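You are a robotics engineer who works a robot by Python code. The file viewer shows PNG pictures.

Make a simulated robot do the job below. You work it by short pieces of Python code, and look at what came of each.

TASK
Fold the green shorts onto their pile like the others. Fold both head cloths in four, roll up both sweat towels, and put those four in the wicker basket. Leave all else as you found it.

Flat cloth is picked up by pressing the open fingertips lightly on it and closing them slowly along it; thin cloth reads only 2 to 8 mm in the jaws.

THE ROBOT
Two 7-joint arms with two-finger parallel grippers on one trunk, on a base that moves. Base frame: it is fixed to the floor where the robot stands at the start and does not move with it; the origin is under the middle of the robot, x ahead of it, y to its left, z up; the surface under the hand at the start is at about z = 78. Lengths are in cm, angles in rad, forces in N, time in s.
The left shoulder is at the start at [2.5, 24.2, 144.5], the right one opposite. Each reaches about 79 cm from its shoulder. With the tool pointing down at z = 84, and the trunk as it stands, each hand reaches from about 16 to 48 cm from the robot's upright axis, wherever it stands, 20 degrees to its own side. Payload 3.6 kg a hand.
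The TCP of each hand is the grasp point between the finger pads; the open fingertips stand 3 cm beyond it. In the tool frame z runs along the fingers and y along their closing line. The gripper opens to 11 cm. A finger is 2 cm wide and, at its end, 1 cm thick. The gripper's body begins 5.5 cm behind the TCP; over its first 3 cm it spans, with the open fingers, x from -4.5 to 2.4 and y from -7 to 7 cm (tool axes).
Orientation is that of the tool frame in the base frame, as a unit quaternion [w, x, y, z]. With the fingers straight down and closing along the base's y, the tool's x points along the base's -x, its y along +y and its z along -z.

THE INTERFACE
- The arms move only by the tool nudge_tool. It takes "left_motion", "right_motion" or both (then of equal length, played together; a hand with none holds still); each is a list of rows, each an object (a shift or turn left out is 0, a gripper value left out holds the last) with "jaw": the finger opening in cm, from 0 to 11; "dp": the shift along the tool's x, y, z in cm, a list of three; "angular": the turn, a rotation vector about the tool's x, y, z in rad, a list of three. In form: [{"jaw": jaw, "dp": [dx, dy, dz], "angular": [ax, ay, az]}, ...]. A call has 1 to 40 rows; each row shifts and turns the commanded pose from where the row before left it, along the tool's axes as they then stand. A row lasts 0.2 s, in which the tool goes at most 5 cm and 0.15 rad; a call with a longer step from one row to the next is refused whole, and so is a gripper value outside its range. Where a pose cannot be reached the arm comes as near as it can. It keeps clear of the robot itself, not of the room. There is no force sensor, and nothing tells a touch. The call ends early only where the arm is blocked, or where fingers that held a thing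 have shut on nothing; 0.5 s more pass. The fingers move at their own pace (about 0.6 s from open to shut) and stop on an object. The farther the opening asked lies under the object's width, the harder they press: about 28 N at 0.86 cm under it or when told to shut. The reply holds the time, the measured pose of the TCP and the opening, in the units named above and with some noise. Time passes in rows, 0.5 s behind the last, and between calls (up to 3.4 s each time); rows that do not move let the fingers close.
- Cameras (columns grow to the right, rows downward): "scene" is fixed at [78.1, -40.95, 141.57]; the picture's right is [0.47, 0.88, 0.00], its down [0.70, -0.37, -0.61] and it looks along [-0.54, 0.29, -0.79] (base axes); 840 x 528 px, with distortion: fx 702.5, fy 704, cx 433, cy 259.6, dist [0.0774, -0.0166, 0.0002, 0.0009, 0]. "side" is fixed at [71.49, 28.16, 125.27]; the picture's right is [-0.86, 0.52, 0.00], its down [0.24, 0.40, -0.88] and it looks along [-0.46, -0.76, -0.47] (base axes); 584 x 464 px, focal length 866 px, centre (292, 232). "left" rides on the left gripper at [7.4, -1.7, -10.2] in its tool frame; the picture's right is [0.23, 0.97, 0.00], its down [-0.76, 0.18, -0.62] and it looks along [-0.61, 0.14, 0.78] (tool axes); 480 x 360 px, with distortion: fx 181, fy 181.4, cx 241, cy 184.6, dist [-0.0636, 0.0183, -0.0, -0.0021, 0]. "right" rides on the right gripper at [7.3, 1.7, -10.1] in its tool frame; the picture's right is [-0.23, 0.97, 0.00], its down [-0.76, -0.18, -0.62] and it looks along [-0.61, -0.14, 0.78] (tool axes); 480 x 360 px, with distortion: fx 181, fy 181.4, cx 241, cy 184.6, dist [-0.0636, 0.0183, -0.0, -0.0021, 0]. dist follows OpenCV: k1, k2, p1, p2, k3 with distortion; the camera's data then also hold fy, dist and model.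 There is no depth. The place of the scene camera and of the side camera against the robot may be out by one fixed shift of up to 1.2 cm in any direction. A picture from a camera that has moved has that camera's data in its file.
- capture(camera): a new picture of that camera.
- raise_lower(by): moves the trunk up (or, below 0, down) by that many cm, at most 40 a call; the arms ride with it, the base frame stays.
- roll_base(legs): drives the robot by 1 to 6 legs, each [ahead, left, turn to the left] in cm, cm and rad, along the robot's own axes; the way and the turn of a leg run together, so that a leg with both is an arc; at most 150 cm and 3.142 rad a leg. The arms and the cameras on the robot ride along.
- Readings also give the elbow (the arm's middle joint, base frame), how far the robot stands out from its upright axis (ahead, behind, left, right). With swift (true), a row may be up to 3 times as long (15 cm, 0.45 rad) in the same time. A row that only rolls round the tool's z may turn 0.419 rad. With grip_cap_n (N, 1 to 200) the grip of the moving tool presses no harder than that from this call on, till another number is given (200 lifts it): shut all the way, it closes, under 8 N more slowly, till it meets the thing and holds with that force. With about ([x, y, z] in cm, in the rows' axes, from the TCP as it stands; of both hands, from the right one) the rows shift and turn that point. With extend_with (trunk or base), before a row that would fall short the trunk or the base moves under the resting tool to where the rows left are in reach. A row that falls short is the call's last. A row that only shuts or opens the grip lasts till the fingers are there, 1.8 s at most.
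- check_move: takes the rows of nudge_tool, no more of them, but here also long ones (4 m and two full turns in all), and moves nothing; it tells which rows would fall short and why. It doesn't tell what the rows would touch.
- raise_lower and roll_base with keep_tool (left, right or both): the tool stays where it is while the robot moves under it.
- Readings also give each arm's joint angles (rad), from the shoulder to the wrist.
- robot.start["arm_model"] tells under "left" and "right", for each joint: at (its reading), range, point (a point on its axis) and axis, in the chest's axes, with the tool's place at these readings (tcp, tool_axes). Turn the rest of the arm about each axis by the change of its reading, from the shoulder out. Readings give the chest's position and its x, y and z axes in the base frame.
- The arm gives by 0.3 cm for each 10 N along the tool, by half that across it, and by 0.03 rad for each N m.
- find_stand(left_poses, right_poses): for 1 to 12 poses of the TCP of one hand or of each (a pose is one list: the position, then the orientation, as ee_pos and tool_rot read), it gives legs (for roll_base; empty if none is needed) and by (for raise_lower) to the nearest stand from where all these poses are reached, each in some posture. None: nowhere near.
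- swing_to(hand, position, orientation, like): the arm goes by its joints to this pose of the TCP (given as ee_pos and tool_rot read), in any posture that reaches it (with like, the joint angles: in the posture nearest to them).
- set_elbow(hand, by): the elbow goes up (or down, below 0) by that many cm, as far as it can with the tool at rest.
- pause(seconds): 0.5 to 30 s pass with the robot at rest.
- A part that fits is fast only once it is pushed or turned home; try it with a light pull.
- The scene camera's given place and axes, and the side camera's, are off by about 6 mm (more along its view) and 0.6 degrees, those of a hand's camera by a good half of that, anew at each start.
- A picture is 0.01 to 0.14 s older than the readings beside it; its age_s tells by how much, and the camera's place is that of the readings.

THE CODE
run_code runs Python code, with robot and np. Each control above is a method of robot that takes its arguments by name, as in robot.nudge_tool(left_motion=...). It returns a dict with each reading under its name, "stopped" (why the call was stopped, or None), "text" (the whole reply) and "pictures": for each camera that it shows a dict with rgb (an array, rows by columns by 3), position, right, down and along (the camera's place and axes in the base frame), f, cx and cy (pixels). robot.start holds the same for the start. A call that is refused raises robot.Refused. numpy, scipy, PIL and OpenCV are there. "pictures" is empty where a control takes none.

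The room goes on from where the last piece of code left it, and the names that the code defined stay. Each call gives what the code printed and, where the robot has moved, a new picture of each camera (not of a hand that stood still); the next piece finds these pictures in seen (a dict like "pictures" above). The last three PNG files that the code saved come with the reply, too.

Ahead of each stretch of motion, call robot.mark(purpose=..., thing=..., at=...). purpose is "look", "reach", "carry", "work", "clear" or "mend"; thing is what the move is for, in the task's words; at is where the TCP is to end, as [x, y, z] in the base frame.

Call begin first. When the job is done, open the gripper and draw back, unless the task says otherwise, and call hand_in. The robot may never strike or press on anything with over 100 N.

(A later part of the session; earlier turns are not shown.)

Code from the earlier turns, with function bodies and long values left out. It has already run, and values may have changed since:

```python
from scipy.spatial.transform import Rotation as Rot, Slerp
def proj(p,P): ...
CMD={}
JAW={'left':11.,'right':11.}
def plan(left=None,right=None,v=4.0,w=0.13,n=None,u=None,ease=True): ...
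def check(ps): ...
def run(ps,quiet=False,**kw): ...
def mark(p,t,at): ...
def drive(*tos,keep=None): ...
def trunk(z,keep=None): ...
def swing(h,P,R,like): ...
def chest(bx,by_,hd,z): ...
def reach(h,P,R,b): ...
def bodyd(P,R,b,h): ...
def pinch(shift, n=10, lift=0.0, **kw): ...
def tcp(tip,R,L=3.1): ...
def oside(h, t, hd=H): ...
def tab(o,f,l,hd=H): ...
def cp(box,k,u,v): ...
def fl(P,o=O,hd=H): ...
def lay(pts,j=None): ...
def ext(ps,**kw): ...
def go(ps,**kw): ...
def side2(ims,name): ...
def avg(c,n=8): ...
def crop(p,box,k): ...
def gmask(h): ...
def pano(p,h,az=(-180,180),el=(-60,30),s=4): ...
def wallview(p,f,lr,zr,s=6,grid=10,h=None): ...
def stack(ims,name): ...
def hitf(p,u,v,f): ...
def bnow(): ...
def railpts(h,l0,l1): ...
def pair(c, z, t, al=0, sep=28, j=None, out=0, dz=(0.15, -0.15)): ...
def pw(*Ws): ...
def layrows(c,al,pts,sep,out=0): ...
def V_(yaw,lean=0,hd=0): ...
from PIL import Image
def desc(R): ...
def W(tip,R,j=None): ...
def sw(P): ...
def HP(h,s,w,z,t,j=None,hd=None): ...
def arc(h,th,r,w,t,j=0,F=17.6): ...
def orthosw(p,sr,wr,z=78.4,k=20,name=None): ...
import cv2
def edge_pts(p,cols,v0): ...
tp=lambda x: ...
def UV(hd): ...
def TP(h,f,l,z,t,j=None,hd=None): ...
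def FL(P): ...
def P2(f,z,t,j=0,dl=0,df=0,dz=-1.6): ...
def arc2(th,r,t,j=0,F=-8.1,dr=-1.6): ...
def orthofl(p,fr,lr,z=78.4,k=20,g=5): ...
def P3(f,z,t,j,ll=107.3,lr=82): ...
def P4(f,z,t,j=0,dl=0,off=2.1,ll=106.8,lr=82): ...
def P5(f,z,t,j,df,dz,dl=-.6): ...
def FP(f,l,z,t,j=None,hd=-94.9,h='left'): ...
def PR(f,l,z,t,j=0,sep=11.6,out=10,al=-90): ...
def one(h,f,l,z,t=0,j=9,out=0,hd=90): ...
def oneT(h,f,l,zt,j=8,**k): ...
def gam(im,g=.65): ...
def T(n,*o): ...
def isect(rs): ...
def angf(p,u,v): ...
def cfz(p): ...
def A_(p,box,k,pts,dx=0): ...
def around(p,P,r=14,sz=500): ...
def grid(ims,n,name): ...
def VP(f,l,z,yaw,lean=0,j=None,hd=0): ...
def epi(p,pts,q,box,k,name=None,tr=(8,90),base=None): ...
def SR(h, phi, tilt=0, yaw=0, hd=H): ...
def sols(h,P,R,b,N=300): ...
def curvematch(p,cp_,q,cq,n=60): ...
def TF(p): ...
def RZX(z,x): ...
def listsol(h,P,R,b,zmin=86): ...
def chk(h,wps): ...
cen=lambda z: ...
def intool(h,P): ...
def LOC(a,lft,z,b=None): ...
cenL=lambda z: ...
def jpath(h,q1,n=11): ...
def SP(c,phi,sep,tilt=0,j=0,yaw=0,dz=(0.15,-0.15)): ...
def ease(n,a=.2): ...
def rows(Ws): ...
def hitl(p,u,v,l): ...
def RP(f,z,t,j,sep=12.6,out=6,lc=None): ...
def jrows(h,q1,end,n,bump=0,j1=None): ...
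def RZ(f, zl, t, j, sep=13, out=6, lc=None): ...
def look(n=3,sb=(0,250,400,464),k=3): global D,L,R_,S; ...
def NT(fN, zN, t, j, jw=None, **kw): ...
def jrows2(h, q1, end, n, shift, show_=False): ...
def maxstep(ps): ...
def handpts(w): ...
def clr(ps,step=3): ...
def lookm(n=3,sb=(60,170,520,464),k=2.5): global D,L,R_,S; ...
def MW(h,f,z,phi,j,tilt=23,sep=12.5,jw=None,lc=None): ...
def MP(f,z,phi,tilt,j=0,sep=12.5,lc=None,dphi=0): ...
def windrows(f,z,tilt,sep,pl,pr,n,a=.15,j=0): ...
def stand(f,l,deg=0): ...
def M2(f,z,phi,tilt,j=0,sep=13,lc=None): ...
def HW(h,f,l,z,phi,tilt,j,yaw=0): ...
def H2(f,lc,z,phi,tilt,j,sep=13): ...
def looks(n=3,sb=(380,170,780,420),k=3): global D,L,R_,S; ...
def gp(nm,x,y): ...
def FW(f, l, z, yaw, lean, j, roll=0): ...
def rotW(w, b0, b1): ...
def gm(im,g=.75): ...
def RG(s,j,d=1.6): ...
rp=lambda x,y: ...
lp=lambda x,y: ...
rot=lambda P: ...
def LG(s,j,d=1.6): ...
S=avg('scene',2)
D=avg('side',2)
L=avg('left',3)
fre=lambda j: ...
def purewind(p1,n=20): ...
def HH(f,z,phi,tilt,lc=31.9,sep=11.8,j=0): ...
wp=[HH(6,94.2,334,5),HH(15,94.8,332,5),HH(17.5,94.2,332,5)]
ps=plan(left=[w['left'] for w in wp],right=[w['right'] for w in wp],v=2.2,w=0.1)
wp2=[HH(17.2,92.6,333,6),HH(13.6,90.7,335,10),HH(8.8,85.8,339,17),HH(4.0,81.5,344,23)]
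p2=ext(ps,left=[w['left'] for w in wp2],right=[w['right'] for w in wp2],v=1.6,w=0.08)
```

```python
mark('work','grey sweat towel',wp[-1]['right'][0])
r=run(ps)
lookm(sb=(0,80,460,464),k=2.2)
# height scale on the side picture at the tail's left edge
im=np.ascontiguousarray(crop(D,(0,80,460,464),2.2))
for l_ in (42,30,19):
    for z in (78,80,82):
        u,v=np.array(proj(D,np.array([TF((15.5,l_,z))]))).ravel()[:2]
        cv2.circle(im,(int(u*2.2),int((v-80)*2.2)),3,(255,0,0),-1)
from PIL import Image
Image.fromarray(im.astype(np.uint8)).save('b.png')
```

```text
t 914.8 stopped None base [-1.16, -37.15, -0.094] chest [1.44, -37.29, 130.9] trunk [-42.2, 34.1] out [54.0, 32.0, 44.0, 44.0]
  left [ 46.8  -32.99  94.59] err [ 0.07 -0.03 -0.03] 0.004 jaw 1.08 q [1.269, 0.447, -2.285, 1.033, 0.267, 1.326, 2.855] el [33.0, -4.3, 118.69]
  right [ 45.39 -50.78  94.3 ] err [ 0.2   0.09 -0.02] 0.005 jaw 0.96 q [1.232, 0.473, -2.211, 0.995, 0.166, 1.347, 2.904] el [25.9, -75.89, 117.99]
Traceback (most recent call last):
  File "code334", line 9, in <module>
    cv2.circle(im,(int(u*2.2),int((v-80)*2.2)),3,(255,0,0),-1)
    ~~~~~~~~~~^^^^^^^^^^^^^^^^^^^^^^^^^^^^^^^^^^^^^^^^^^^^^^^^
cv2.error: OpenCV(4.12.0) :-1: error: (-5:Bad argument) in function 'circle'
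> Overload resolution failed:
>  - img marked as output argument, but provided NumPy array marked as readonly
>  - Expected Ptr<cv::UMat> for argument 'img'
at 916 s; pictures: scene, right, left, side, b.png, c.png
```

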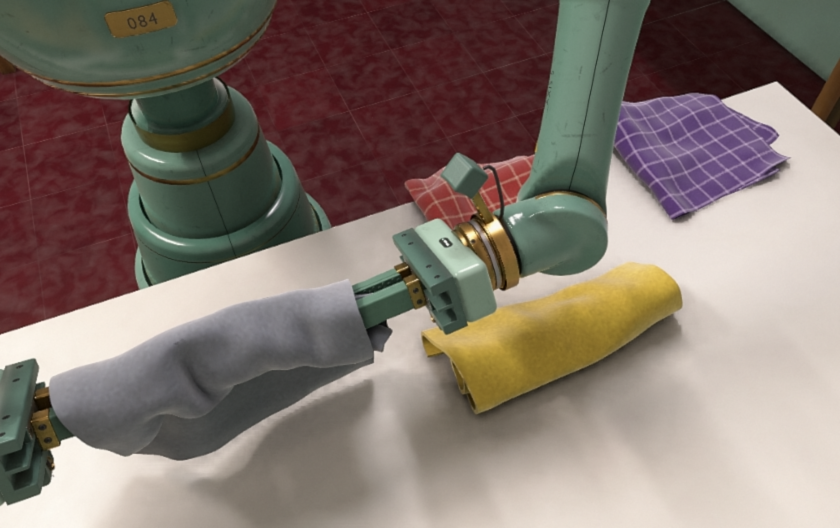

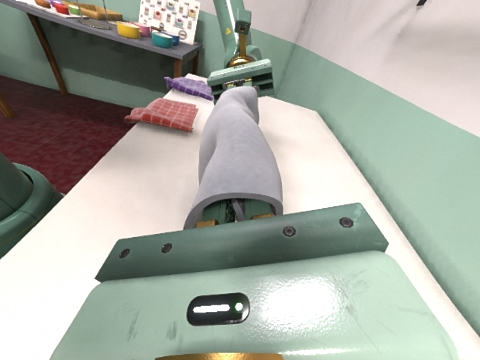

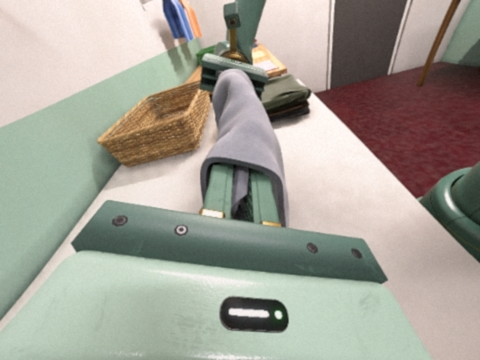

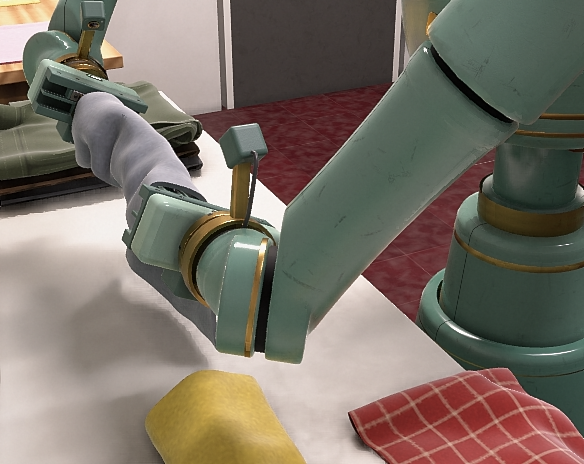

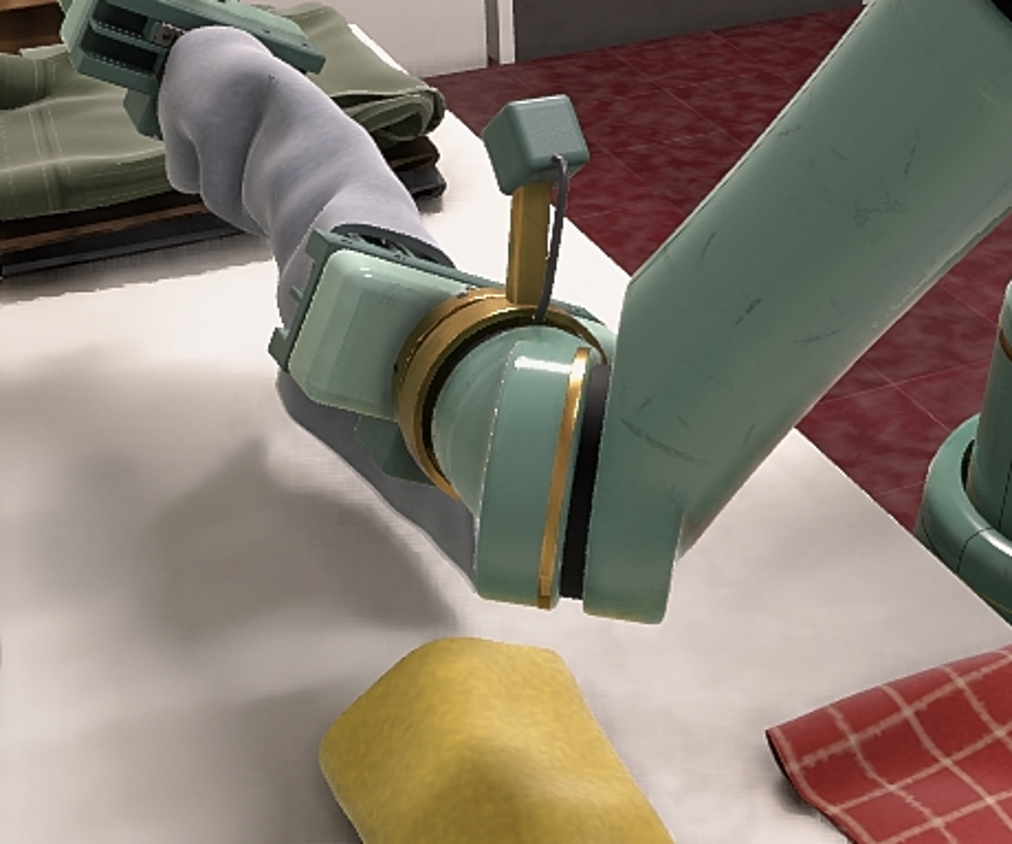

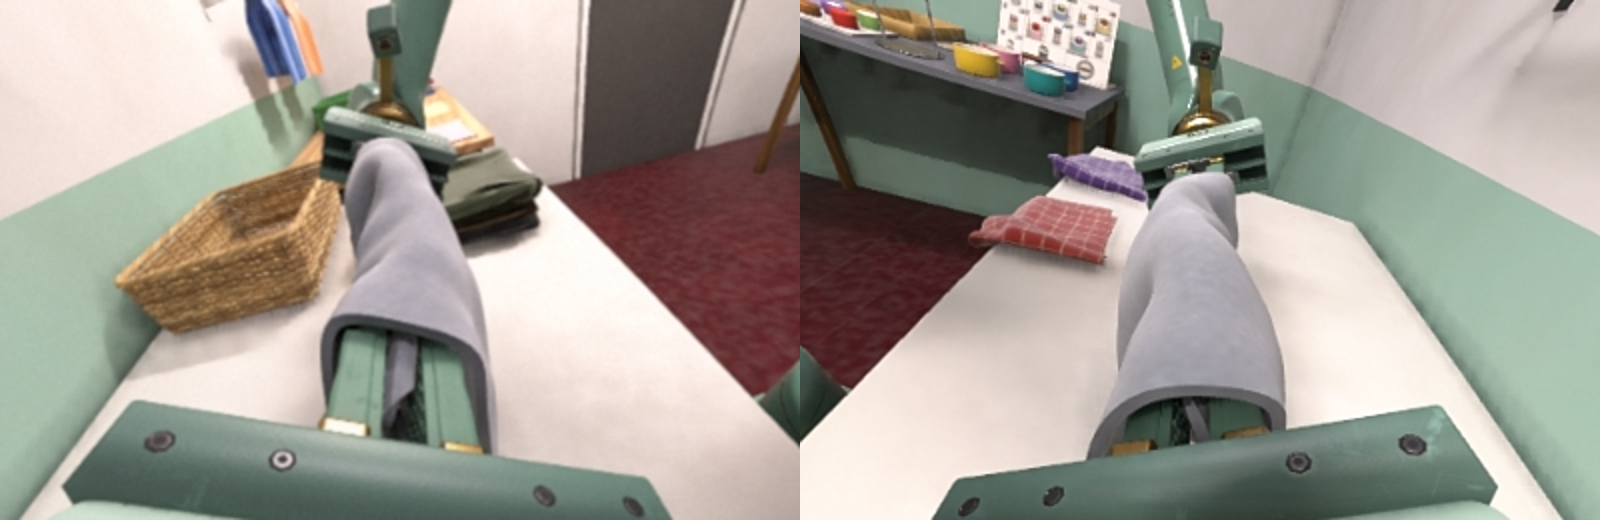

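```python
wp2=[HH(17.0,92.4,333,6),HH(13.4,90.5,335,10),HH(8.8,85.8,339,17),HH(4.0,81.5,344,23)]
p2=plan(left=[w['left'] for w in wp2],right=[w['right'] for w in wp2],v=1.5,w=0.08)
n=len(p2['left']); print(n)
mark('work','grey sweat towel',wp2[-1]['right'][0])
r=go(p2)
lookm(sb=(40,140,500,464),k=2.3)
```

```text
17
every row is in reach
t 920.2 stopped None base [-1.15, -37.15, -0.094] chest [1.43, -37.28, 130.95] trunk [-42.2, 34.1] out [40.0, 32.0, 46.0, 47.0]
  left [ 33.24 -32.01  82.81] err [-0.02  0.03 -0.05] 0.003 jaw 1.08 q [1.138, 0.529, -2.37, 1.384, 0.525, 0.757, 2.845] el [30.3, -1.61, 115.79]
  right [ 31.95 -49.48  82.47] err [ 0.19 -0.   -0.09] 0.007 jaw 0.96 q [1.105, 0.564, -2.316, 1.346, 0.394, 0.782, 2.915] el [22.6, -78.4, 115.3]
at 920 s; pictures: scene, right, left, side, b.png, c.png
```

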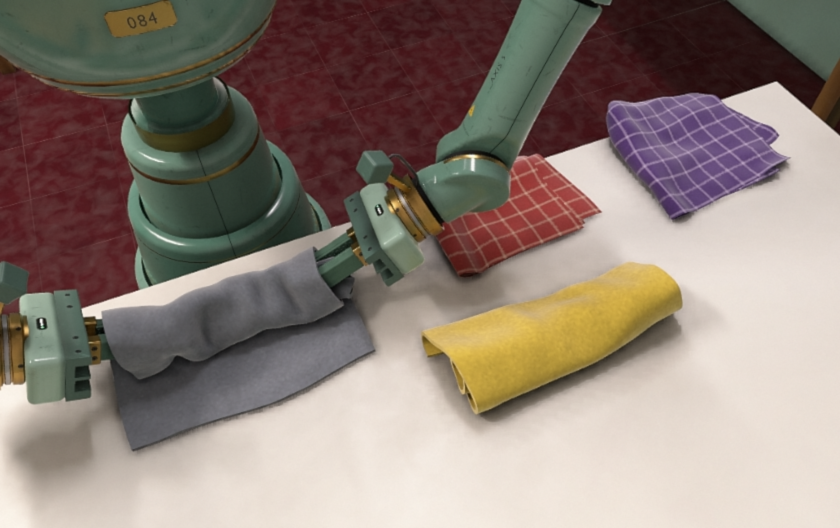

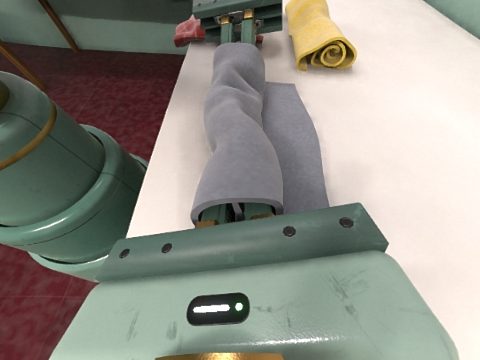

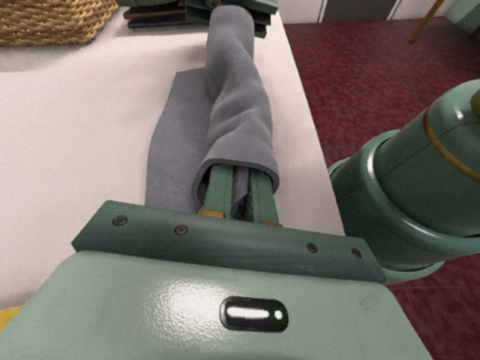

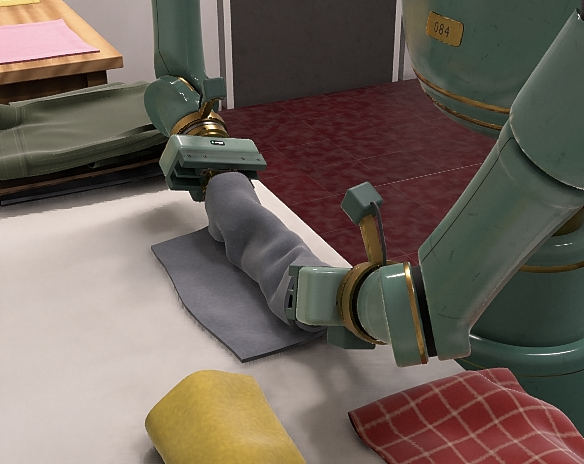

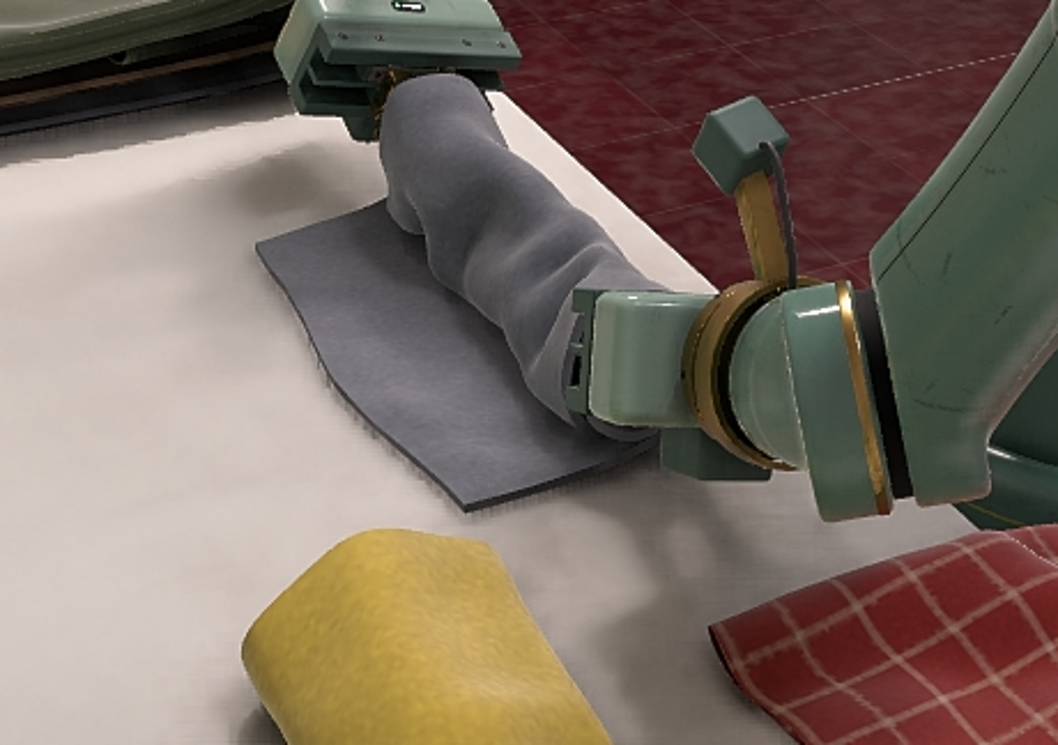

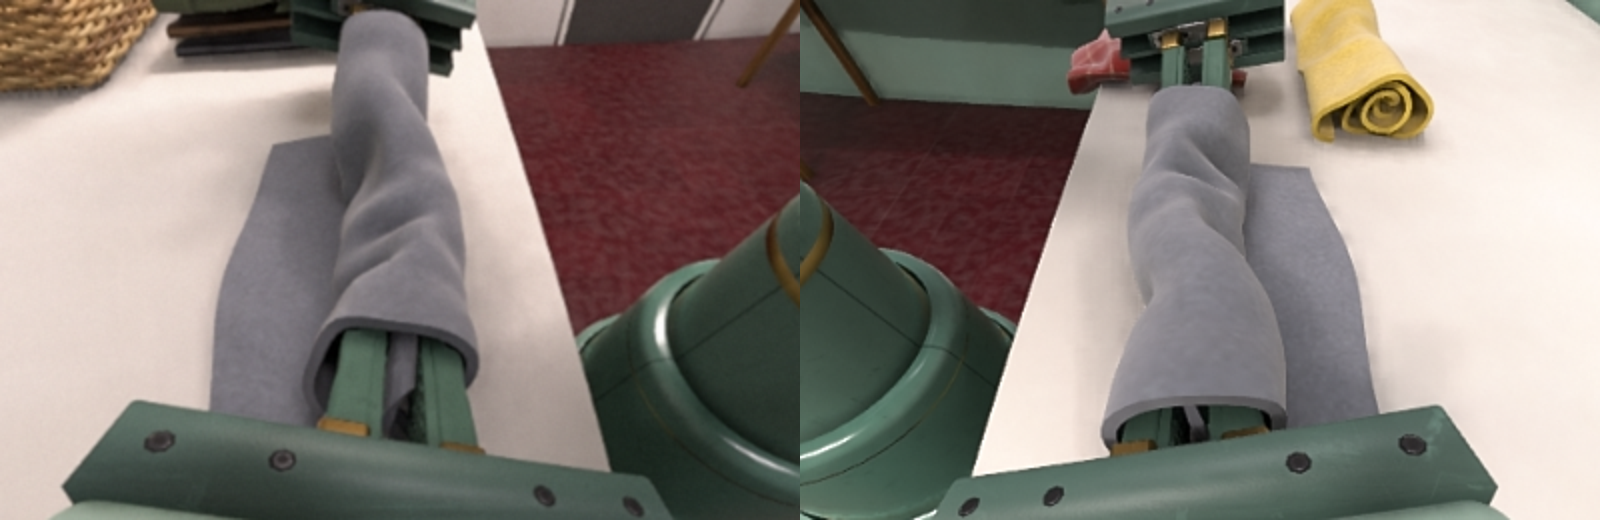

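```python
w=[HW('left',4.0,37.9,81.5,344,23,1.9),HW('left',4.0,41.2,82.2,344,23,1.9),HW('left',4.0,45.0,84.4,342,22,2.0),HW('left',4.0,46.0,87,340,21,2.4)]
p0={'left':[HW('left',4.0,37.8,81.5,344,23,1.9)]*2}
ps=ext(p0,left=w[1:],v=1.1,w=0.08)
print(len(ps['left'])); 
mark('clear','grey sweat towel',w[-1][0])
r=go(ps)
lookm(sb=(40,140,500,464),k=2.3)
```

```text
15
every row is in reach
t 923.9 stopped None base [-1.15, -37.15, -0.094] chest [1.43, -37.29, 130.95] trunk [-42.2, 34.1] out [40.0, 32.0, 52.0, 47.0]
  left [ 33.98 -23.81  88.26] err [ 0.02  0.02 -0.  ] 0.006 jaw 2.48 q [1.312, 0.761, -2.473, 1.545, 0.356, 0.89, 2.812] el [29.19, 4.81, 121.21]
  right [ 31.93 -49.46  82.51] err [ 0.17  0.02 -0.05] 0.007 jaw 0.96 q [1.107, 0.564, -2.316, 1.349, 0.394, 0.78, 2.915] el [22.6, -78.4, 115.3]
at 924 s; pictures: scene, left, side, b.png, c.png
```

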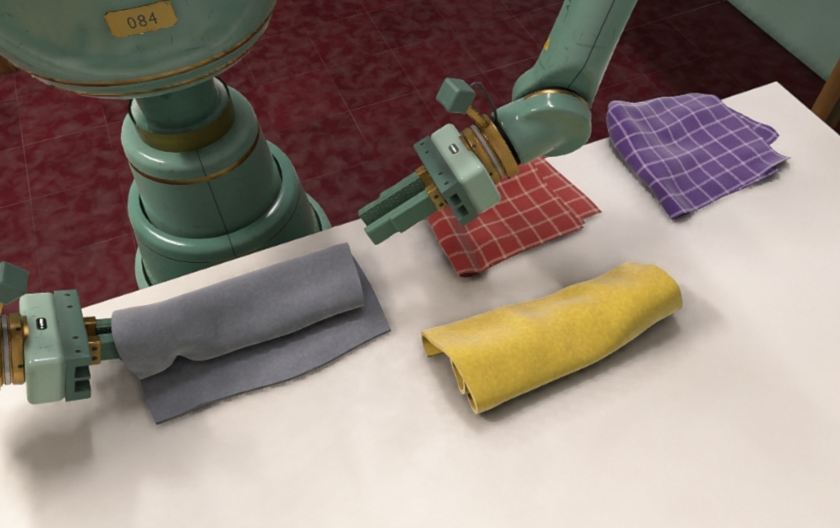

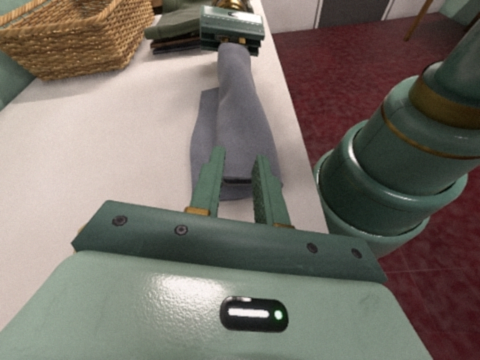

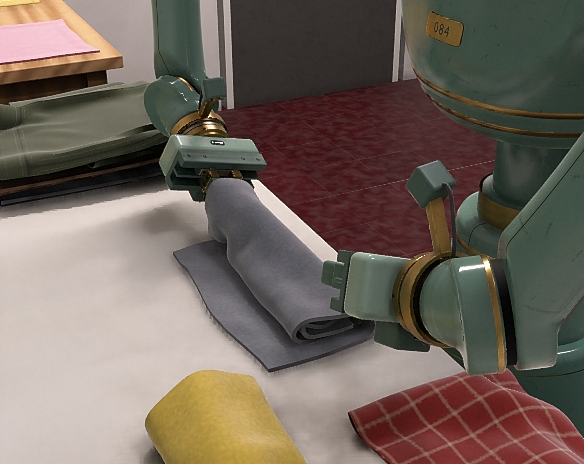

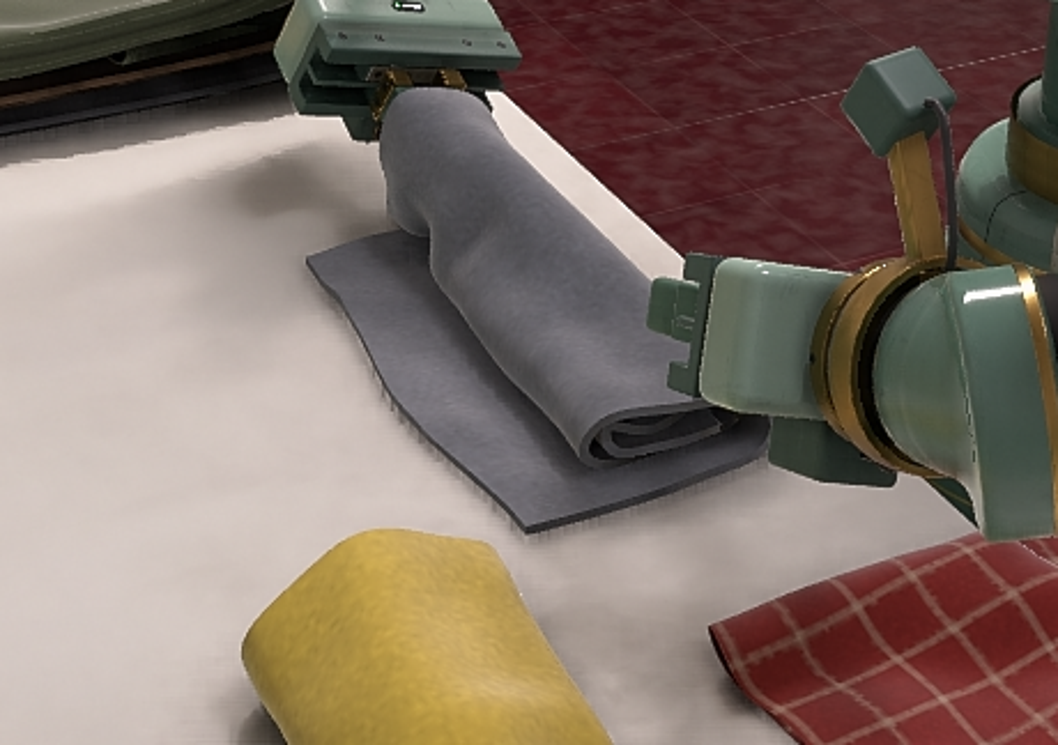

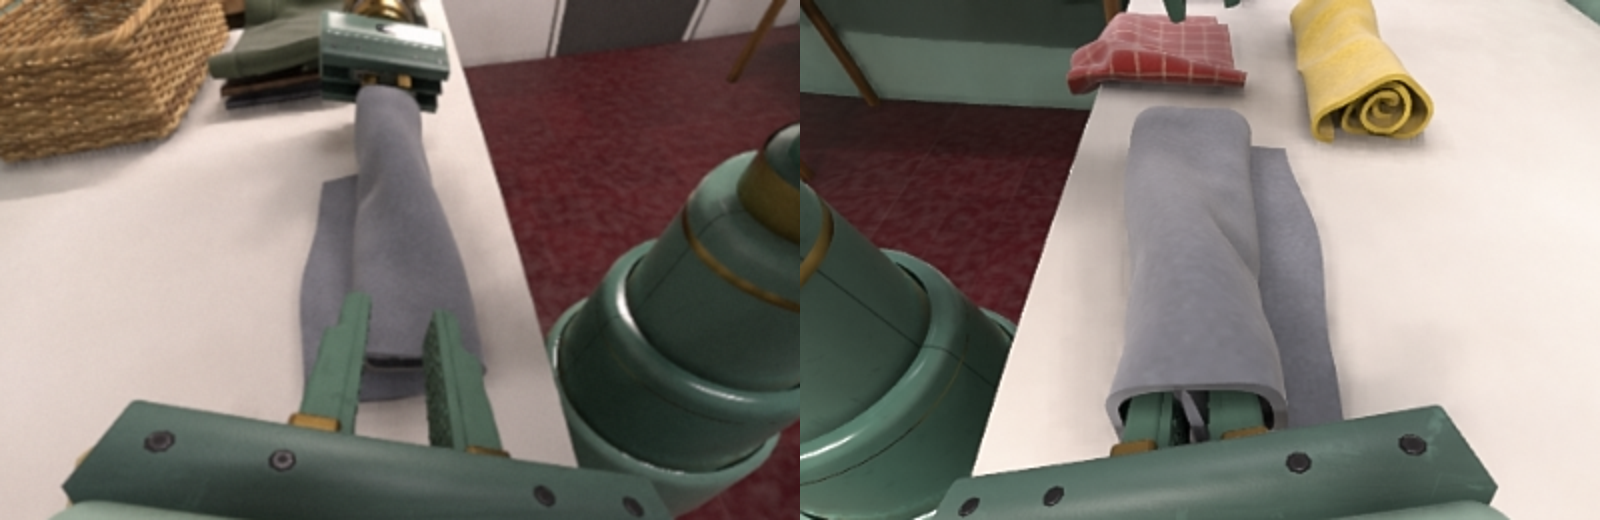

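```python
a=orthofl(S,(-8,18),(14,52),z=78.4,k=24); b=orthofl(S,(-8,18),(14,52),z=80.5,k=24)
Image.fromarray(np.vstack([a,b])).save('a.png')
c=orthofl(L,(-8,18),(14,52),z=79.5,k=24); d=orthofl(D,(-8,18),(14,52),z=78.4,k=24)
Image.fromarray(np.vstack([c,d])).save('b.png')
```

```text
at 924 s; pictures: a.png, b.png
```

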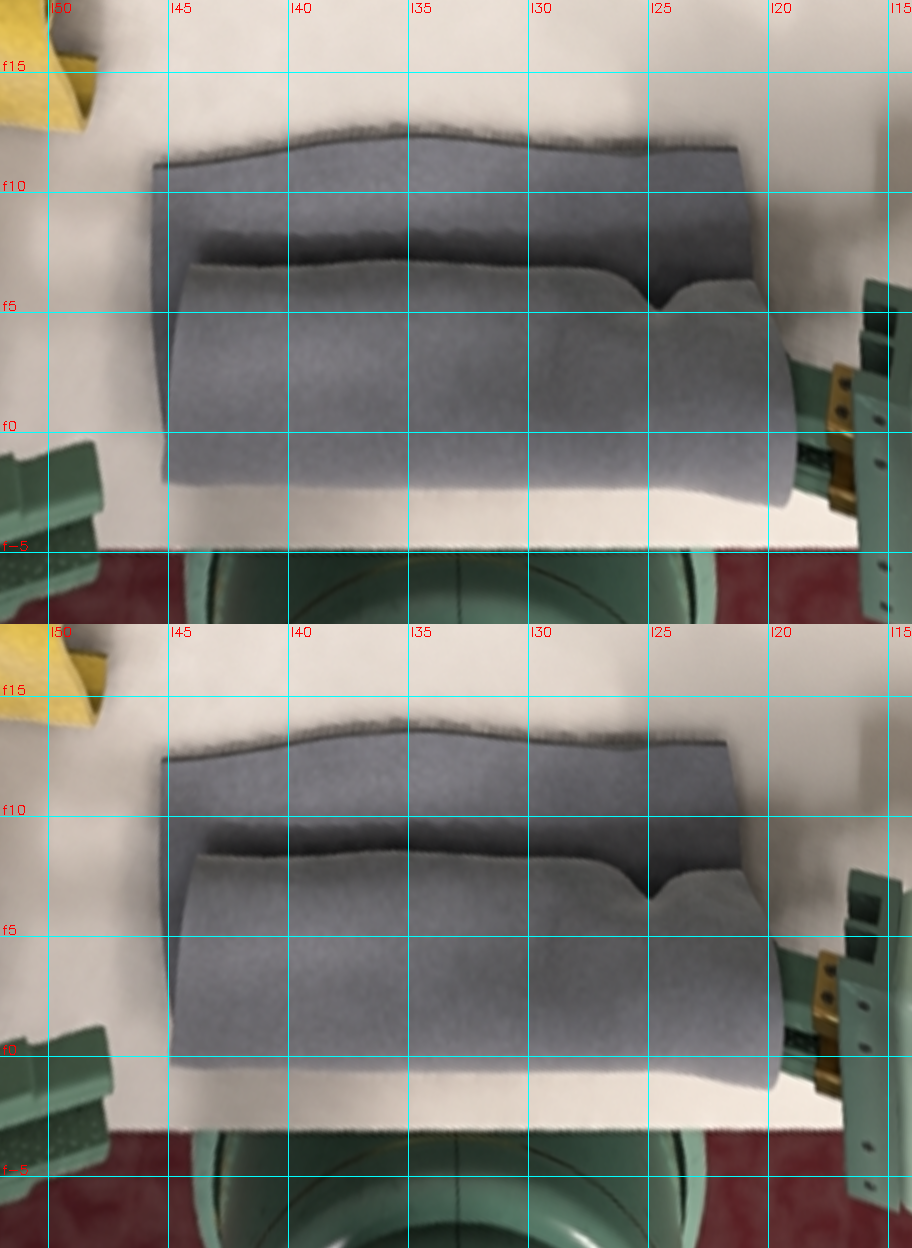

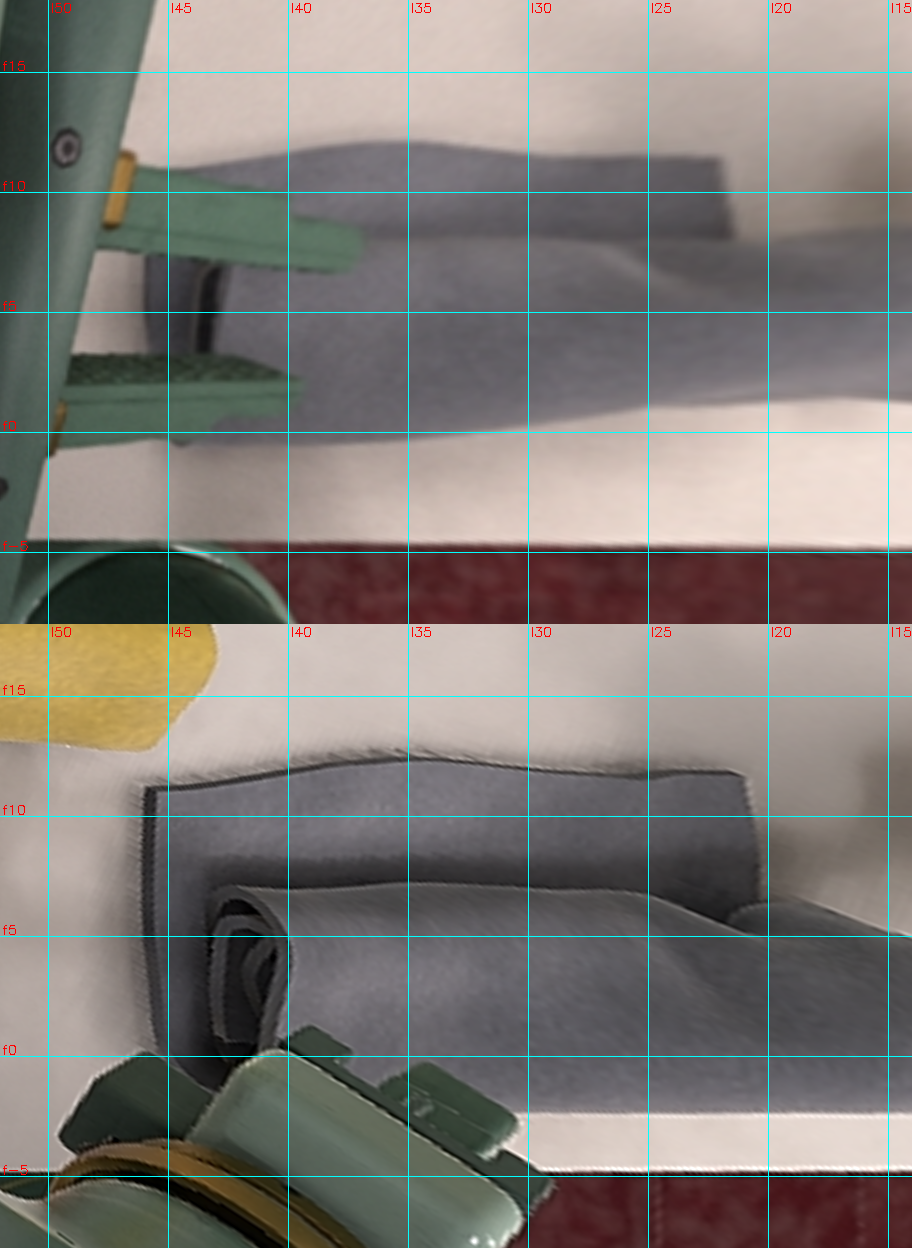

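```python
def rollrows(h,start,a,b,n,j0,j1):
    Ra=SR(h,0,5); Rb=SR(h,10,5); sg=np.sign((Ra.inv()*Rb).as_rotvec()[2]); P0,R0=start[:2]
    return [(P0,R0*Rot.from_euler('z',sg*(b-a)*u,degrees=True),j0+(j1-j0)*u) for u in ease(n,.12)]
p0=plan(left=[HW('left',3.8,45.3,88.6,333,21,2.8)],n=2)
p0['left']+=rollrows('left',p0['left'][-1],333,12,16,2.8,9.5)
ps=ext(p0,left=[HW('left',3.8,41.5,85,3,21,10.7),HW('left',3.8,39.2,81.6,0,21,10.7)],v=1.8,w=0.1)
print(len(ps['left']),maxstep(ps)); clr(ps,2); check(ps)
```

```text
25 {'left': (np.float64(1.78), np.float64(0.398))}
0 left tine 86.2 body 84.6 cam 99.3 l 45.0..63.3
2 left tine 86.7 body 84.8 cam 99.0 l 44.5..62.8
4 left tine 85.9 body 84.4 cam 93.2 l 44.2..63.0
6 left tine 85.6 body 85.0 cam 87.0 l 44.1..62.8
8 left tine 86.9 body 87.9 cam 84.7 l 44.6..63.0
10 left tine 85.9 body 86.6 cam 84.8 l 44.2..62.8
12 left tine 84.2 body 84.9 cam 88.8 l 43.6..63.0
14 left tine 84.1 body 84.1 cam 95.5 l 43.5..62.8
16 left tine 86.2 body 85.8 cam 100.6 l 44.3..63.0
18 left tine 86.5 body 86.1 cam 100.9 l 44.1..62.6
20 left tine 84.7 body 84.5 cam 99.1 l 41.9..60.2
22 left tine 82.4 body 82.2 cam 96.6 l 39.8..58.0
24 left tine 80.8 body 80.6 cam 94.9 l 38.8..57.0
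24 left tine 80.8 body 80.6 cam 94.9 l 38.8..57.0
every row is in reach
at 924 s; pictures: scene, side
```

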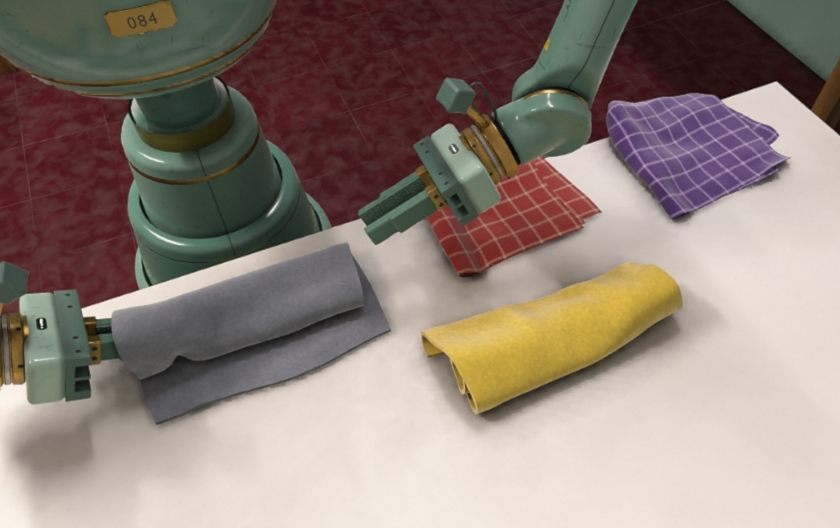

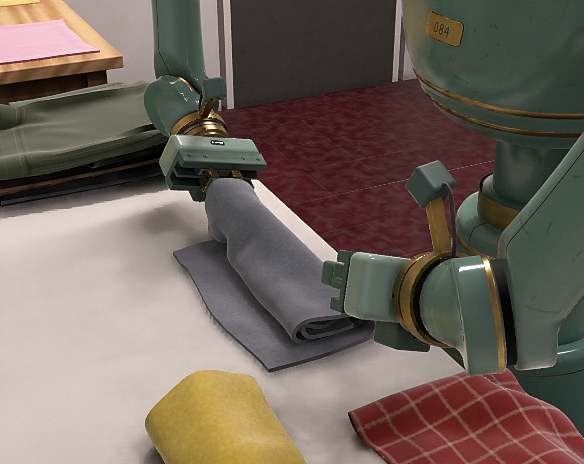

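```python
mark('reach','grey sweat towel',ps['left'][-1][0])
r=run(ps)
lookm(sb=(40,140,500,464),k=2.3)
```

```text
t 929.3 stopped None base [-1.15, -37.15, -0.094] chest [1.42, -37.29, 130.88] trunk [-42.2, 34.1] out [40.0, 32.0, 49.0, 47.0]
  left [ 33.17 -30.59  82.77] err [-0.01 -0.01 -0.09] 0.003 jaw 10.7 q [0.428, 0.668, -1.155, 1.356, -1.035, 0.887, -2.238] el [17.49, 2.8, 106.8]
  right [ 31.92 -49.47  82.52] err [ 0.16  0.01 -0.04] 0.008 jaw 0.96 q [1.108, 0.565, -2.316, 1.354, 0.396, 0.777, 2.915] el [22.6, -78.49, 115.31]
at 929 s; pictures: scene, left, side, b.png, c.png
```

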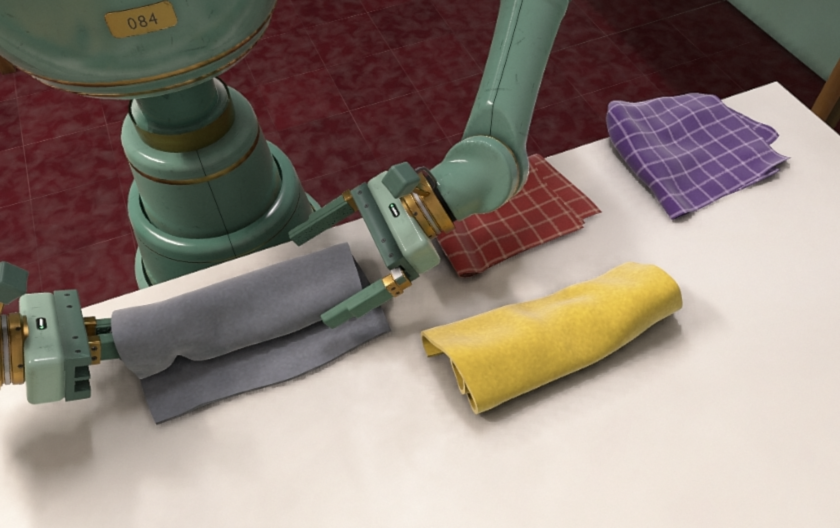

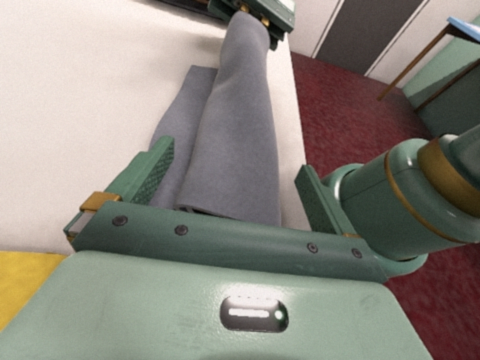

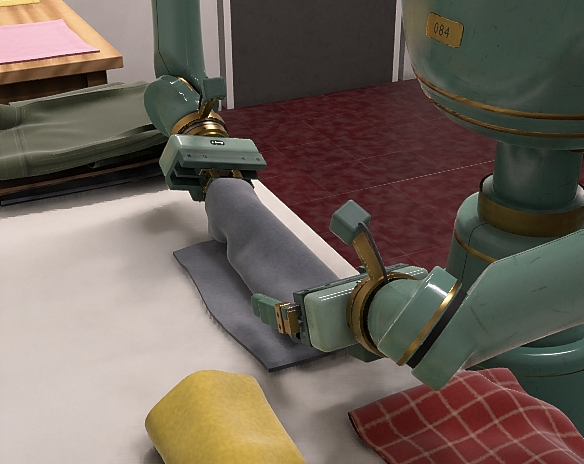

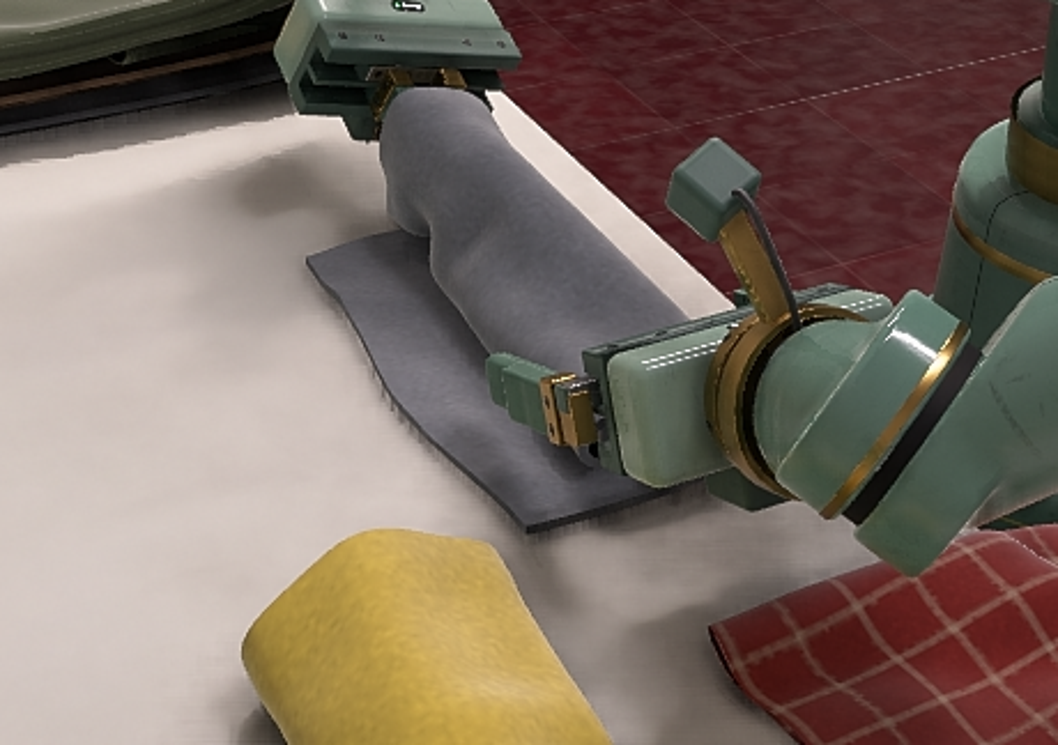

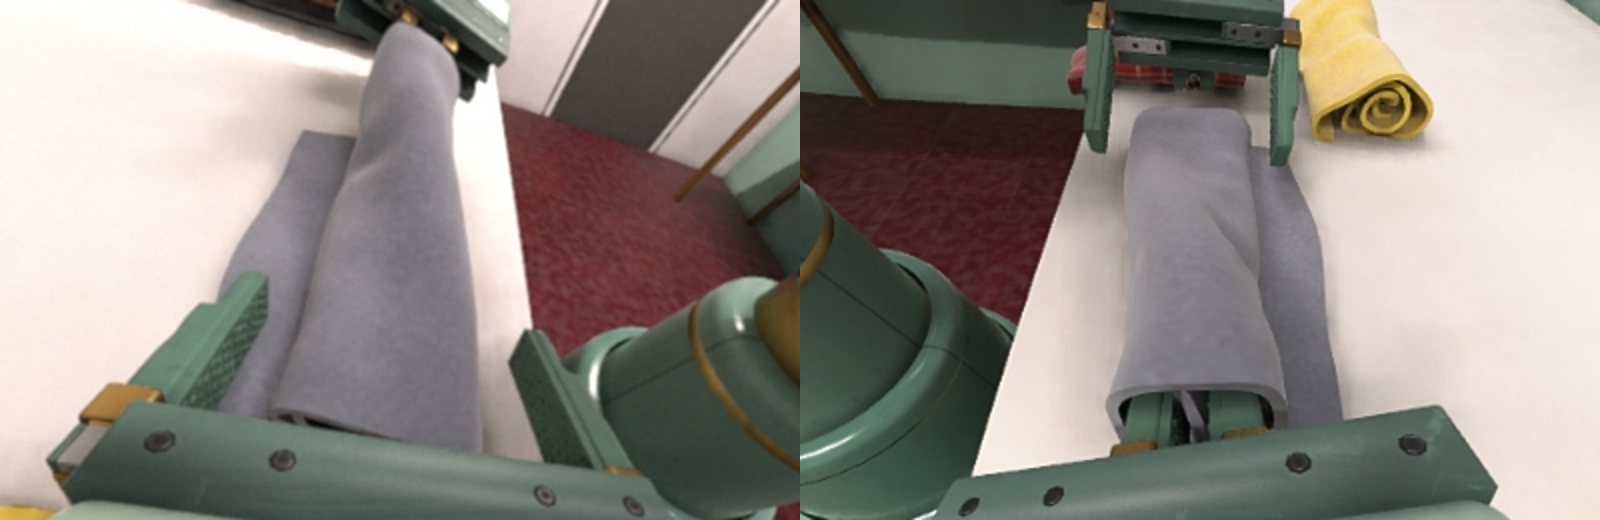

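```python
p0=plan(left=[HW('left',3.8,38.8,79.7,0,22,10.5)],n=3)
js=np.r_[np.linspace(10.5,1.3,11)[1:],1.2,1.2]
p0['left']+=[HW('left',3.8+0.3*i/11,38.8,79.7+0.2*min(1,i/8),0,22,j) for i,j in enumerate(js)]
mark('work','grey sweat towel',p0['left'][-1][0])
r=go(p0)
lookm(sb=(40,140,500,464),k=2.3)
```

```text
every row is in reach
t 934.2 stopped None base [-1.15, -37.15, -0.094] chest [1.4, -37.29, 130.88] trunk [-42.2, 34.1] out [40.0, 32.0, 48.0, 47.0]
  left [ 33.45 -30.95  81.21] err [ 0.01  0.08 -0.  ] 0.005 jaw 1.81 q [0.433, 0.623, -1.159, 1.276, -1.042, 0.909, -2.274] el [17.8, 1.6, 106.1]
  right [ 31.9  -49.46  82.52] err [ 0.14  0.02 -0.04] 0.008 jaw 0.96 q [1.108, 0.565, -2.316, 1.353, 0.396, 0.778, 2.915] el [22.6, -78.42, 115.31]
at 934 s; pictures: scene, left, side, b.png, c.png
```

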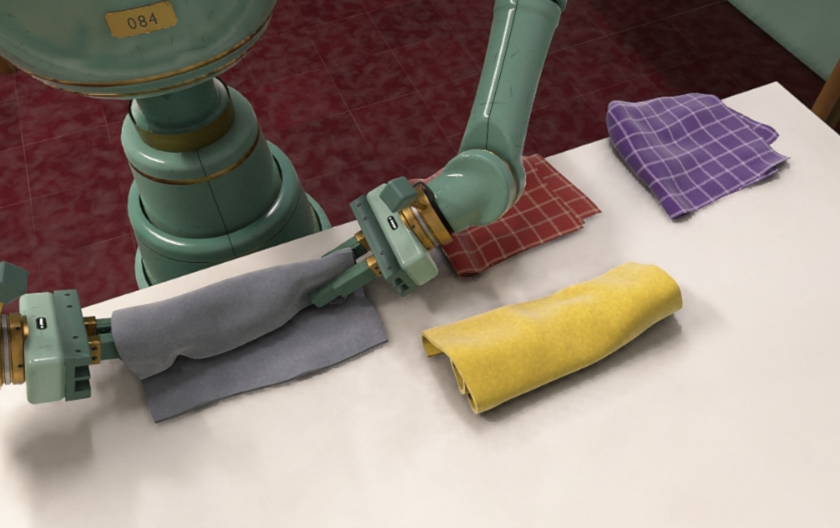

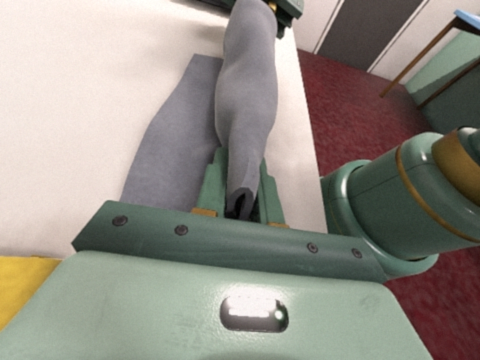

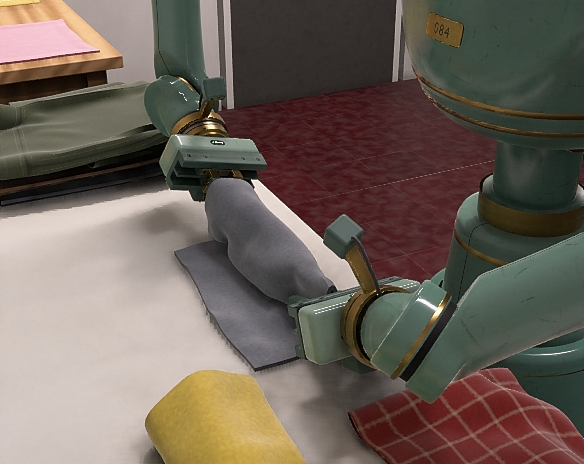

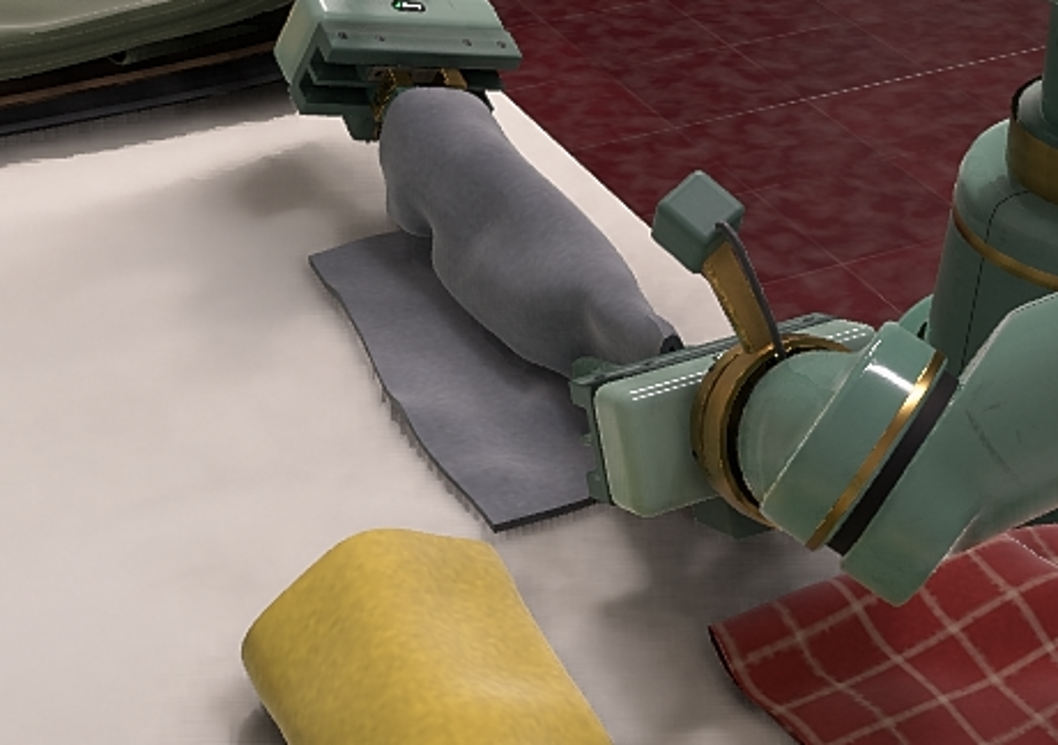

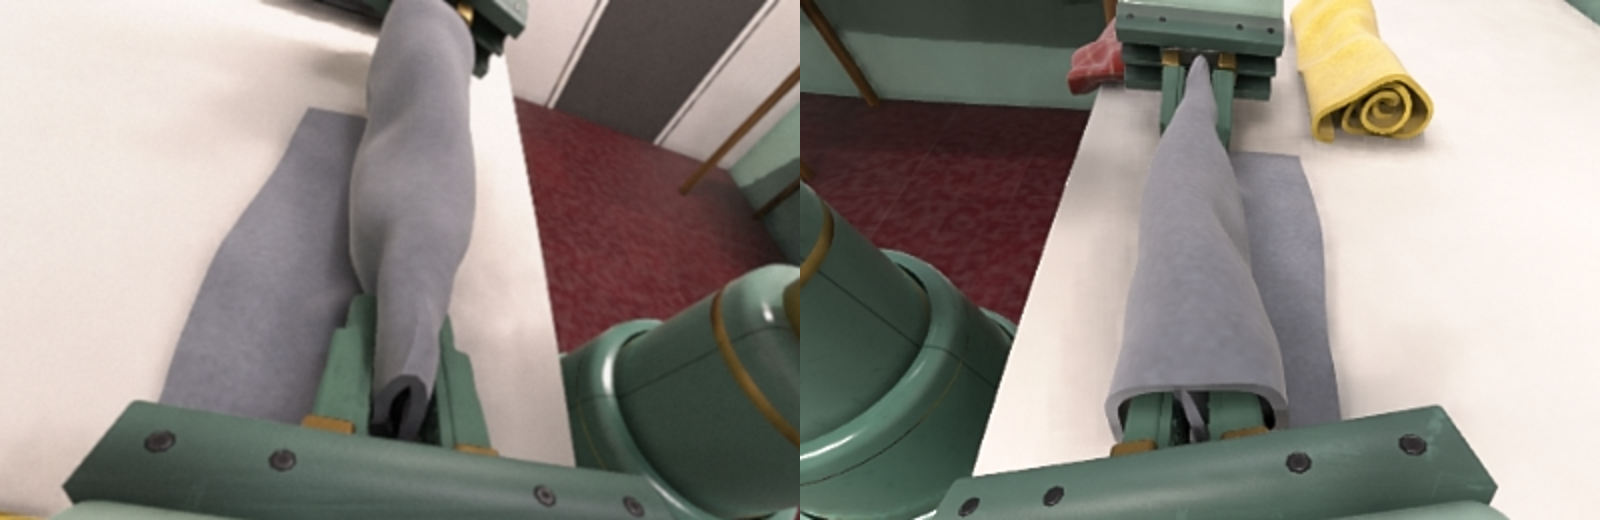

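```python
w=[HW('right',4.0,22.6,82.2,344,23,1.8),HW('right',4.0,18.6,84.4,342,22,1.9),HW('right',3.9,17.8,86.8,338,21,2.3),HW('right',3.8,18.6,88.8,333,21,2.8)]
p0={'right':[HW('right',4.0,26,81.5,344,23,1.8)]*2}
ps=ext(p0,right=w,v=1.15,w=0.08)
print(len(ps['right'])); 
mark('clear','grey sweat towel',w[-1][0])
r=go(ps)
lookm(sb=(40,100,500,424),k=2.3)
a=orthofl(S,(-8,18),(14,52),z=78.4,k=24); b=orthofl(S,(-8,18),(14,52),z=80.5,k=24)
Image.fromarray(np.vstack([a,b])).save('a.png')
```

```text
17
every row is in reach
t 938.4 stopped None base [-1.15, -37.15, -0.094] chest [1.39, -37.3, 130.88] trunk [-42.2, 34.1] out [40.0, 32.0, 48.0, 54.0]
  left [ 33.45 -30.95  81.21] err [ 0.01  0.08 -0.  ] 0.005 jaw 1.79 q [0.433, 0.623, -1.159, 1.276, -1.042, 0.908, -2.274] el [17.8, 1.6, 106.1]
  right [ 31.06 -56.87  89.68] err [ 0.13  0.01 -0.08] 0.002 jaw 2.76 q [1.309, 0.834, -2.389, 1.585, 0.213, 0.855, 2.813] el [19.82, -85.1, 121.72]
at 938 s; pictures: scene, right, side, b.png, c.png, a.png
```

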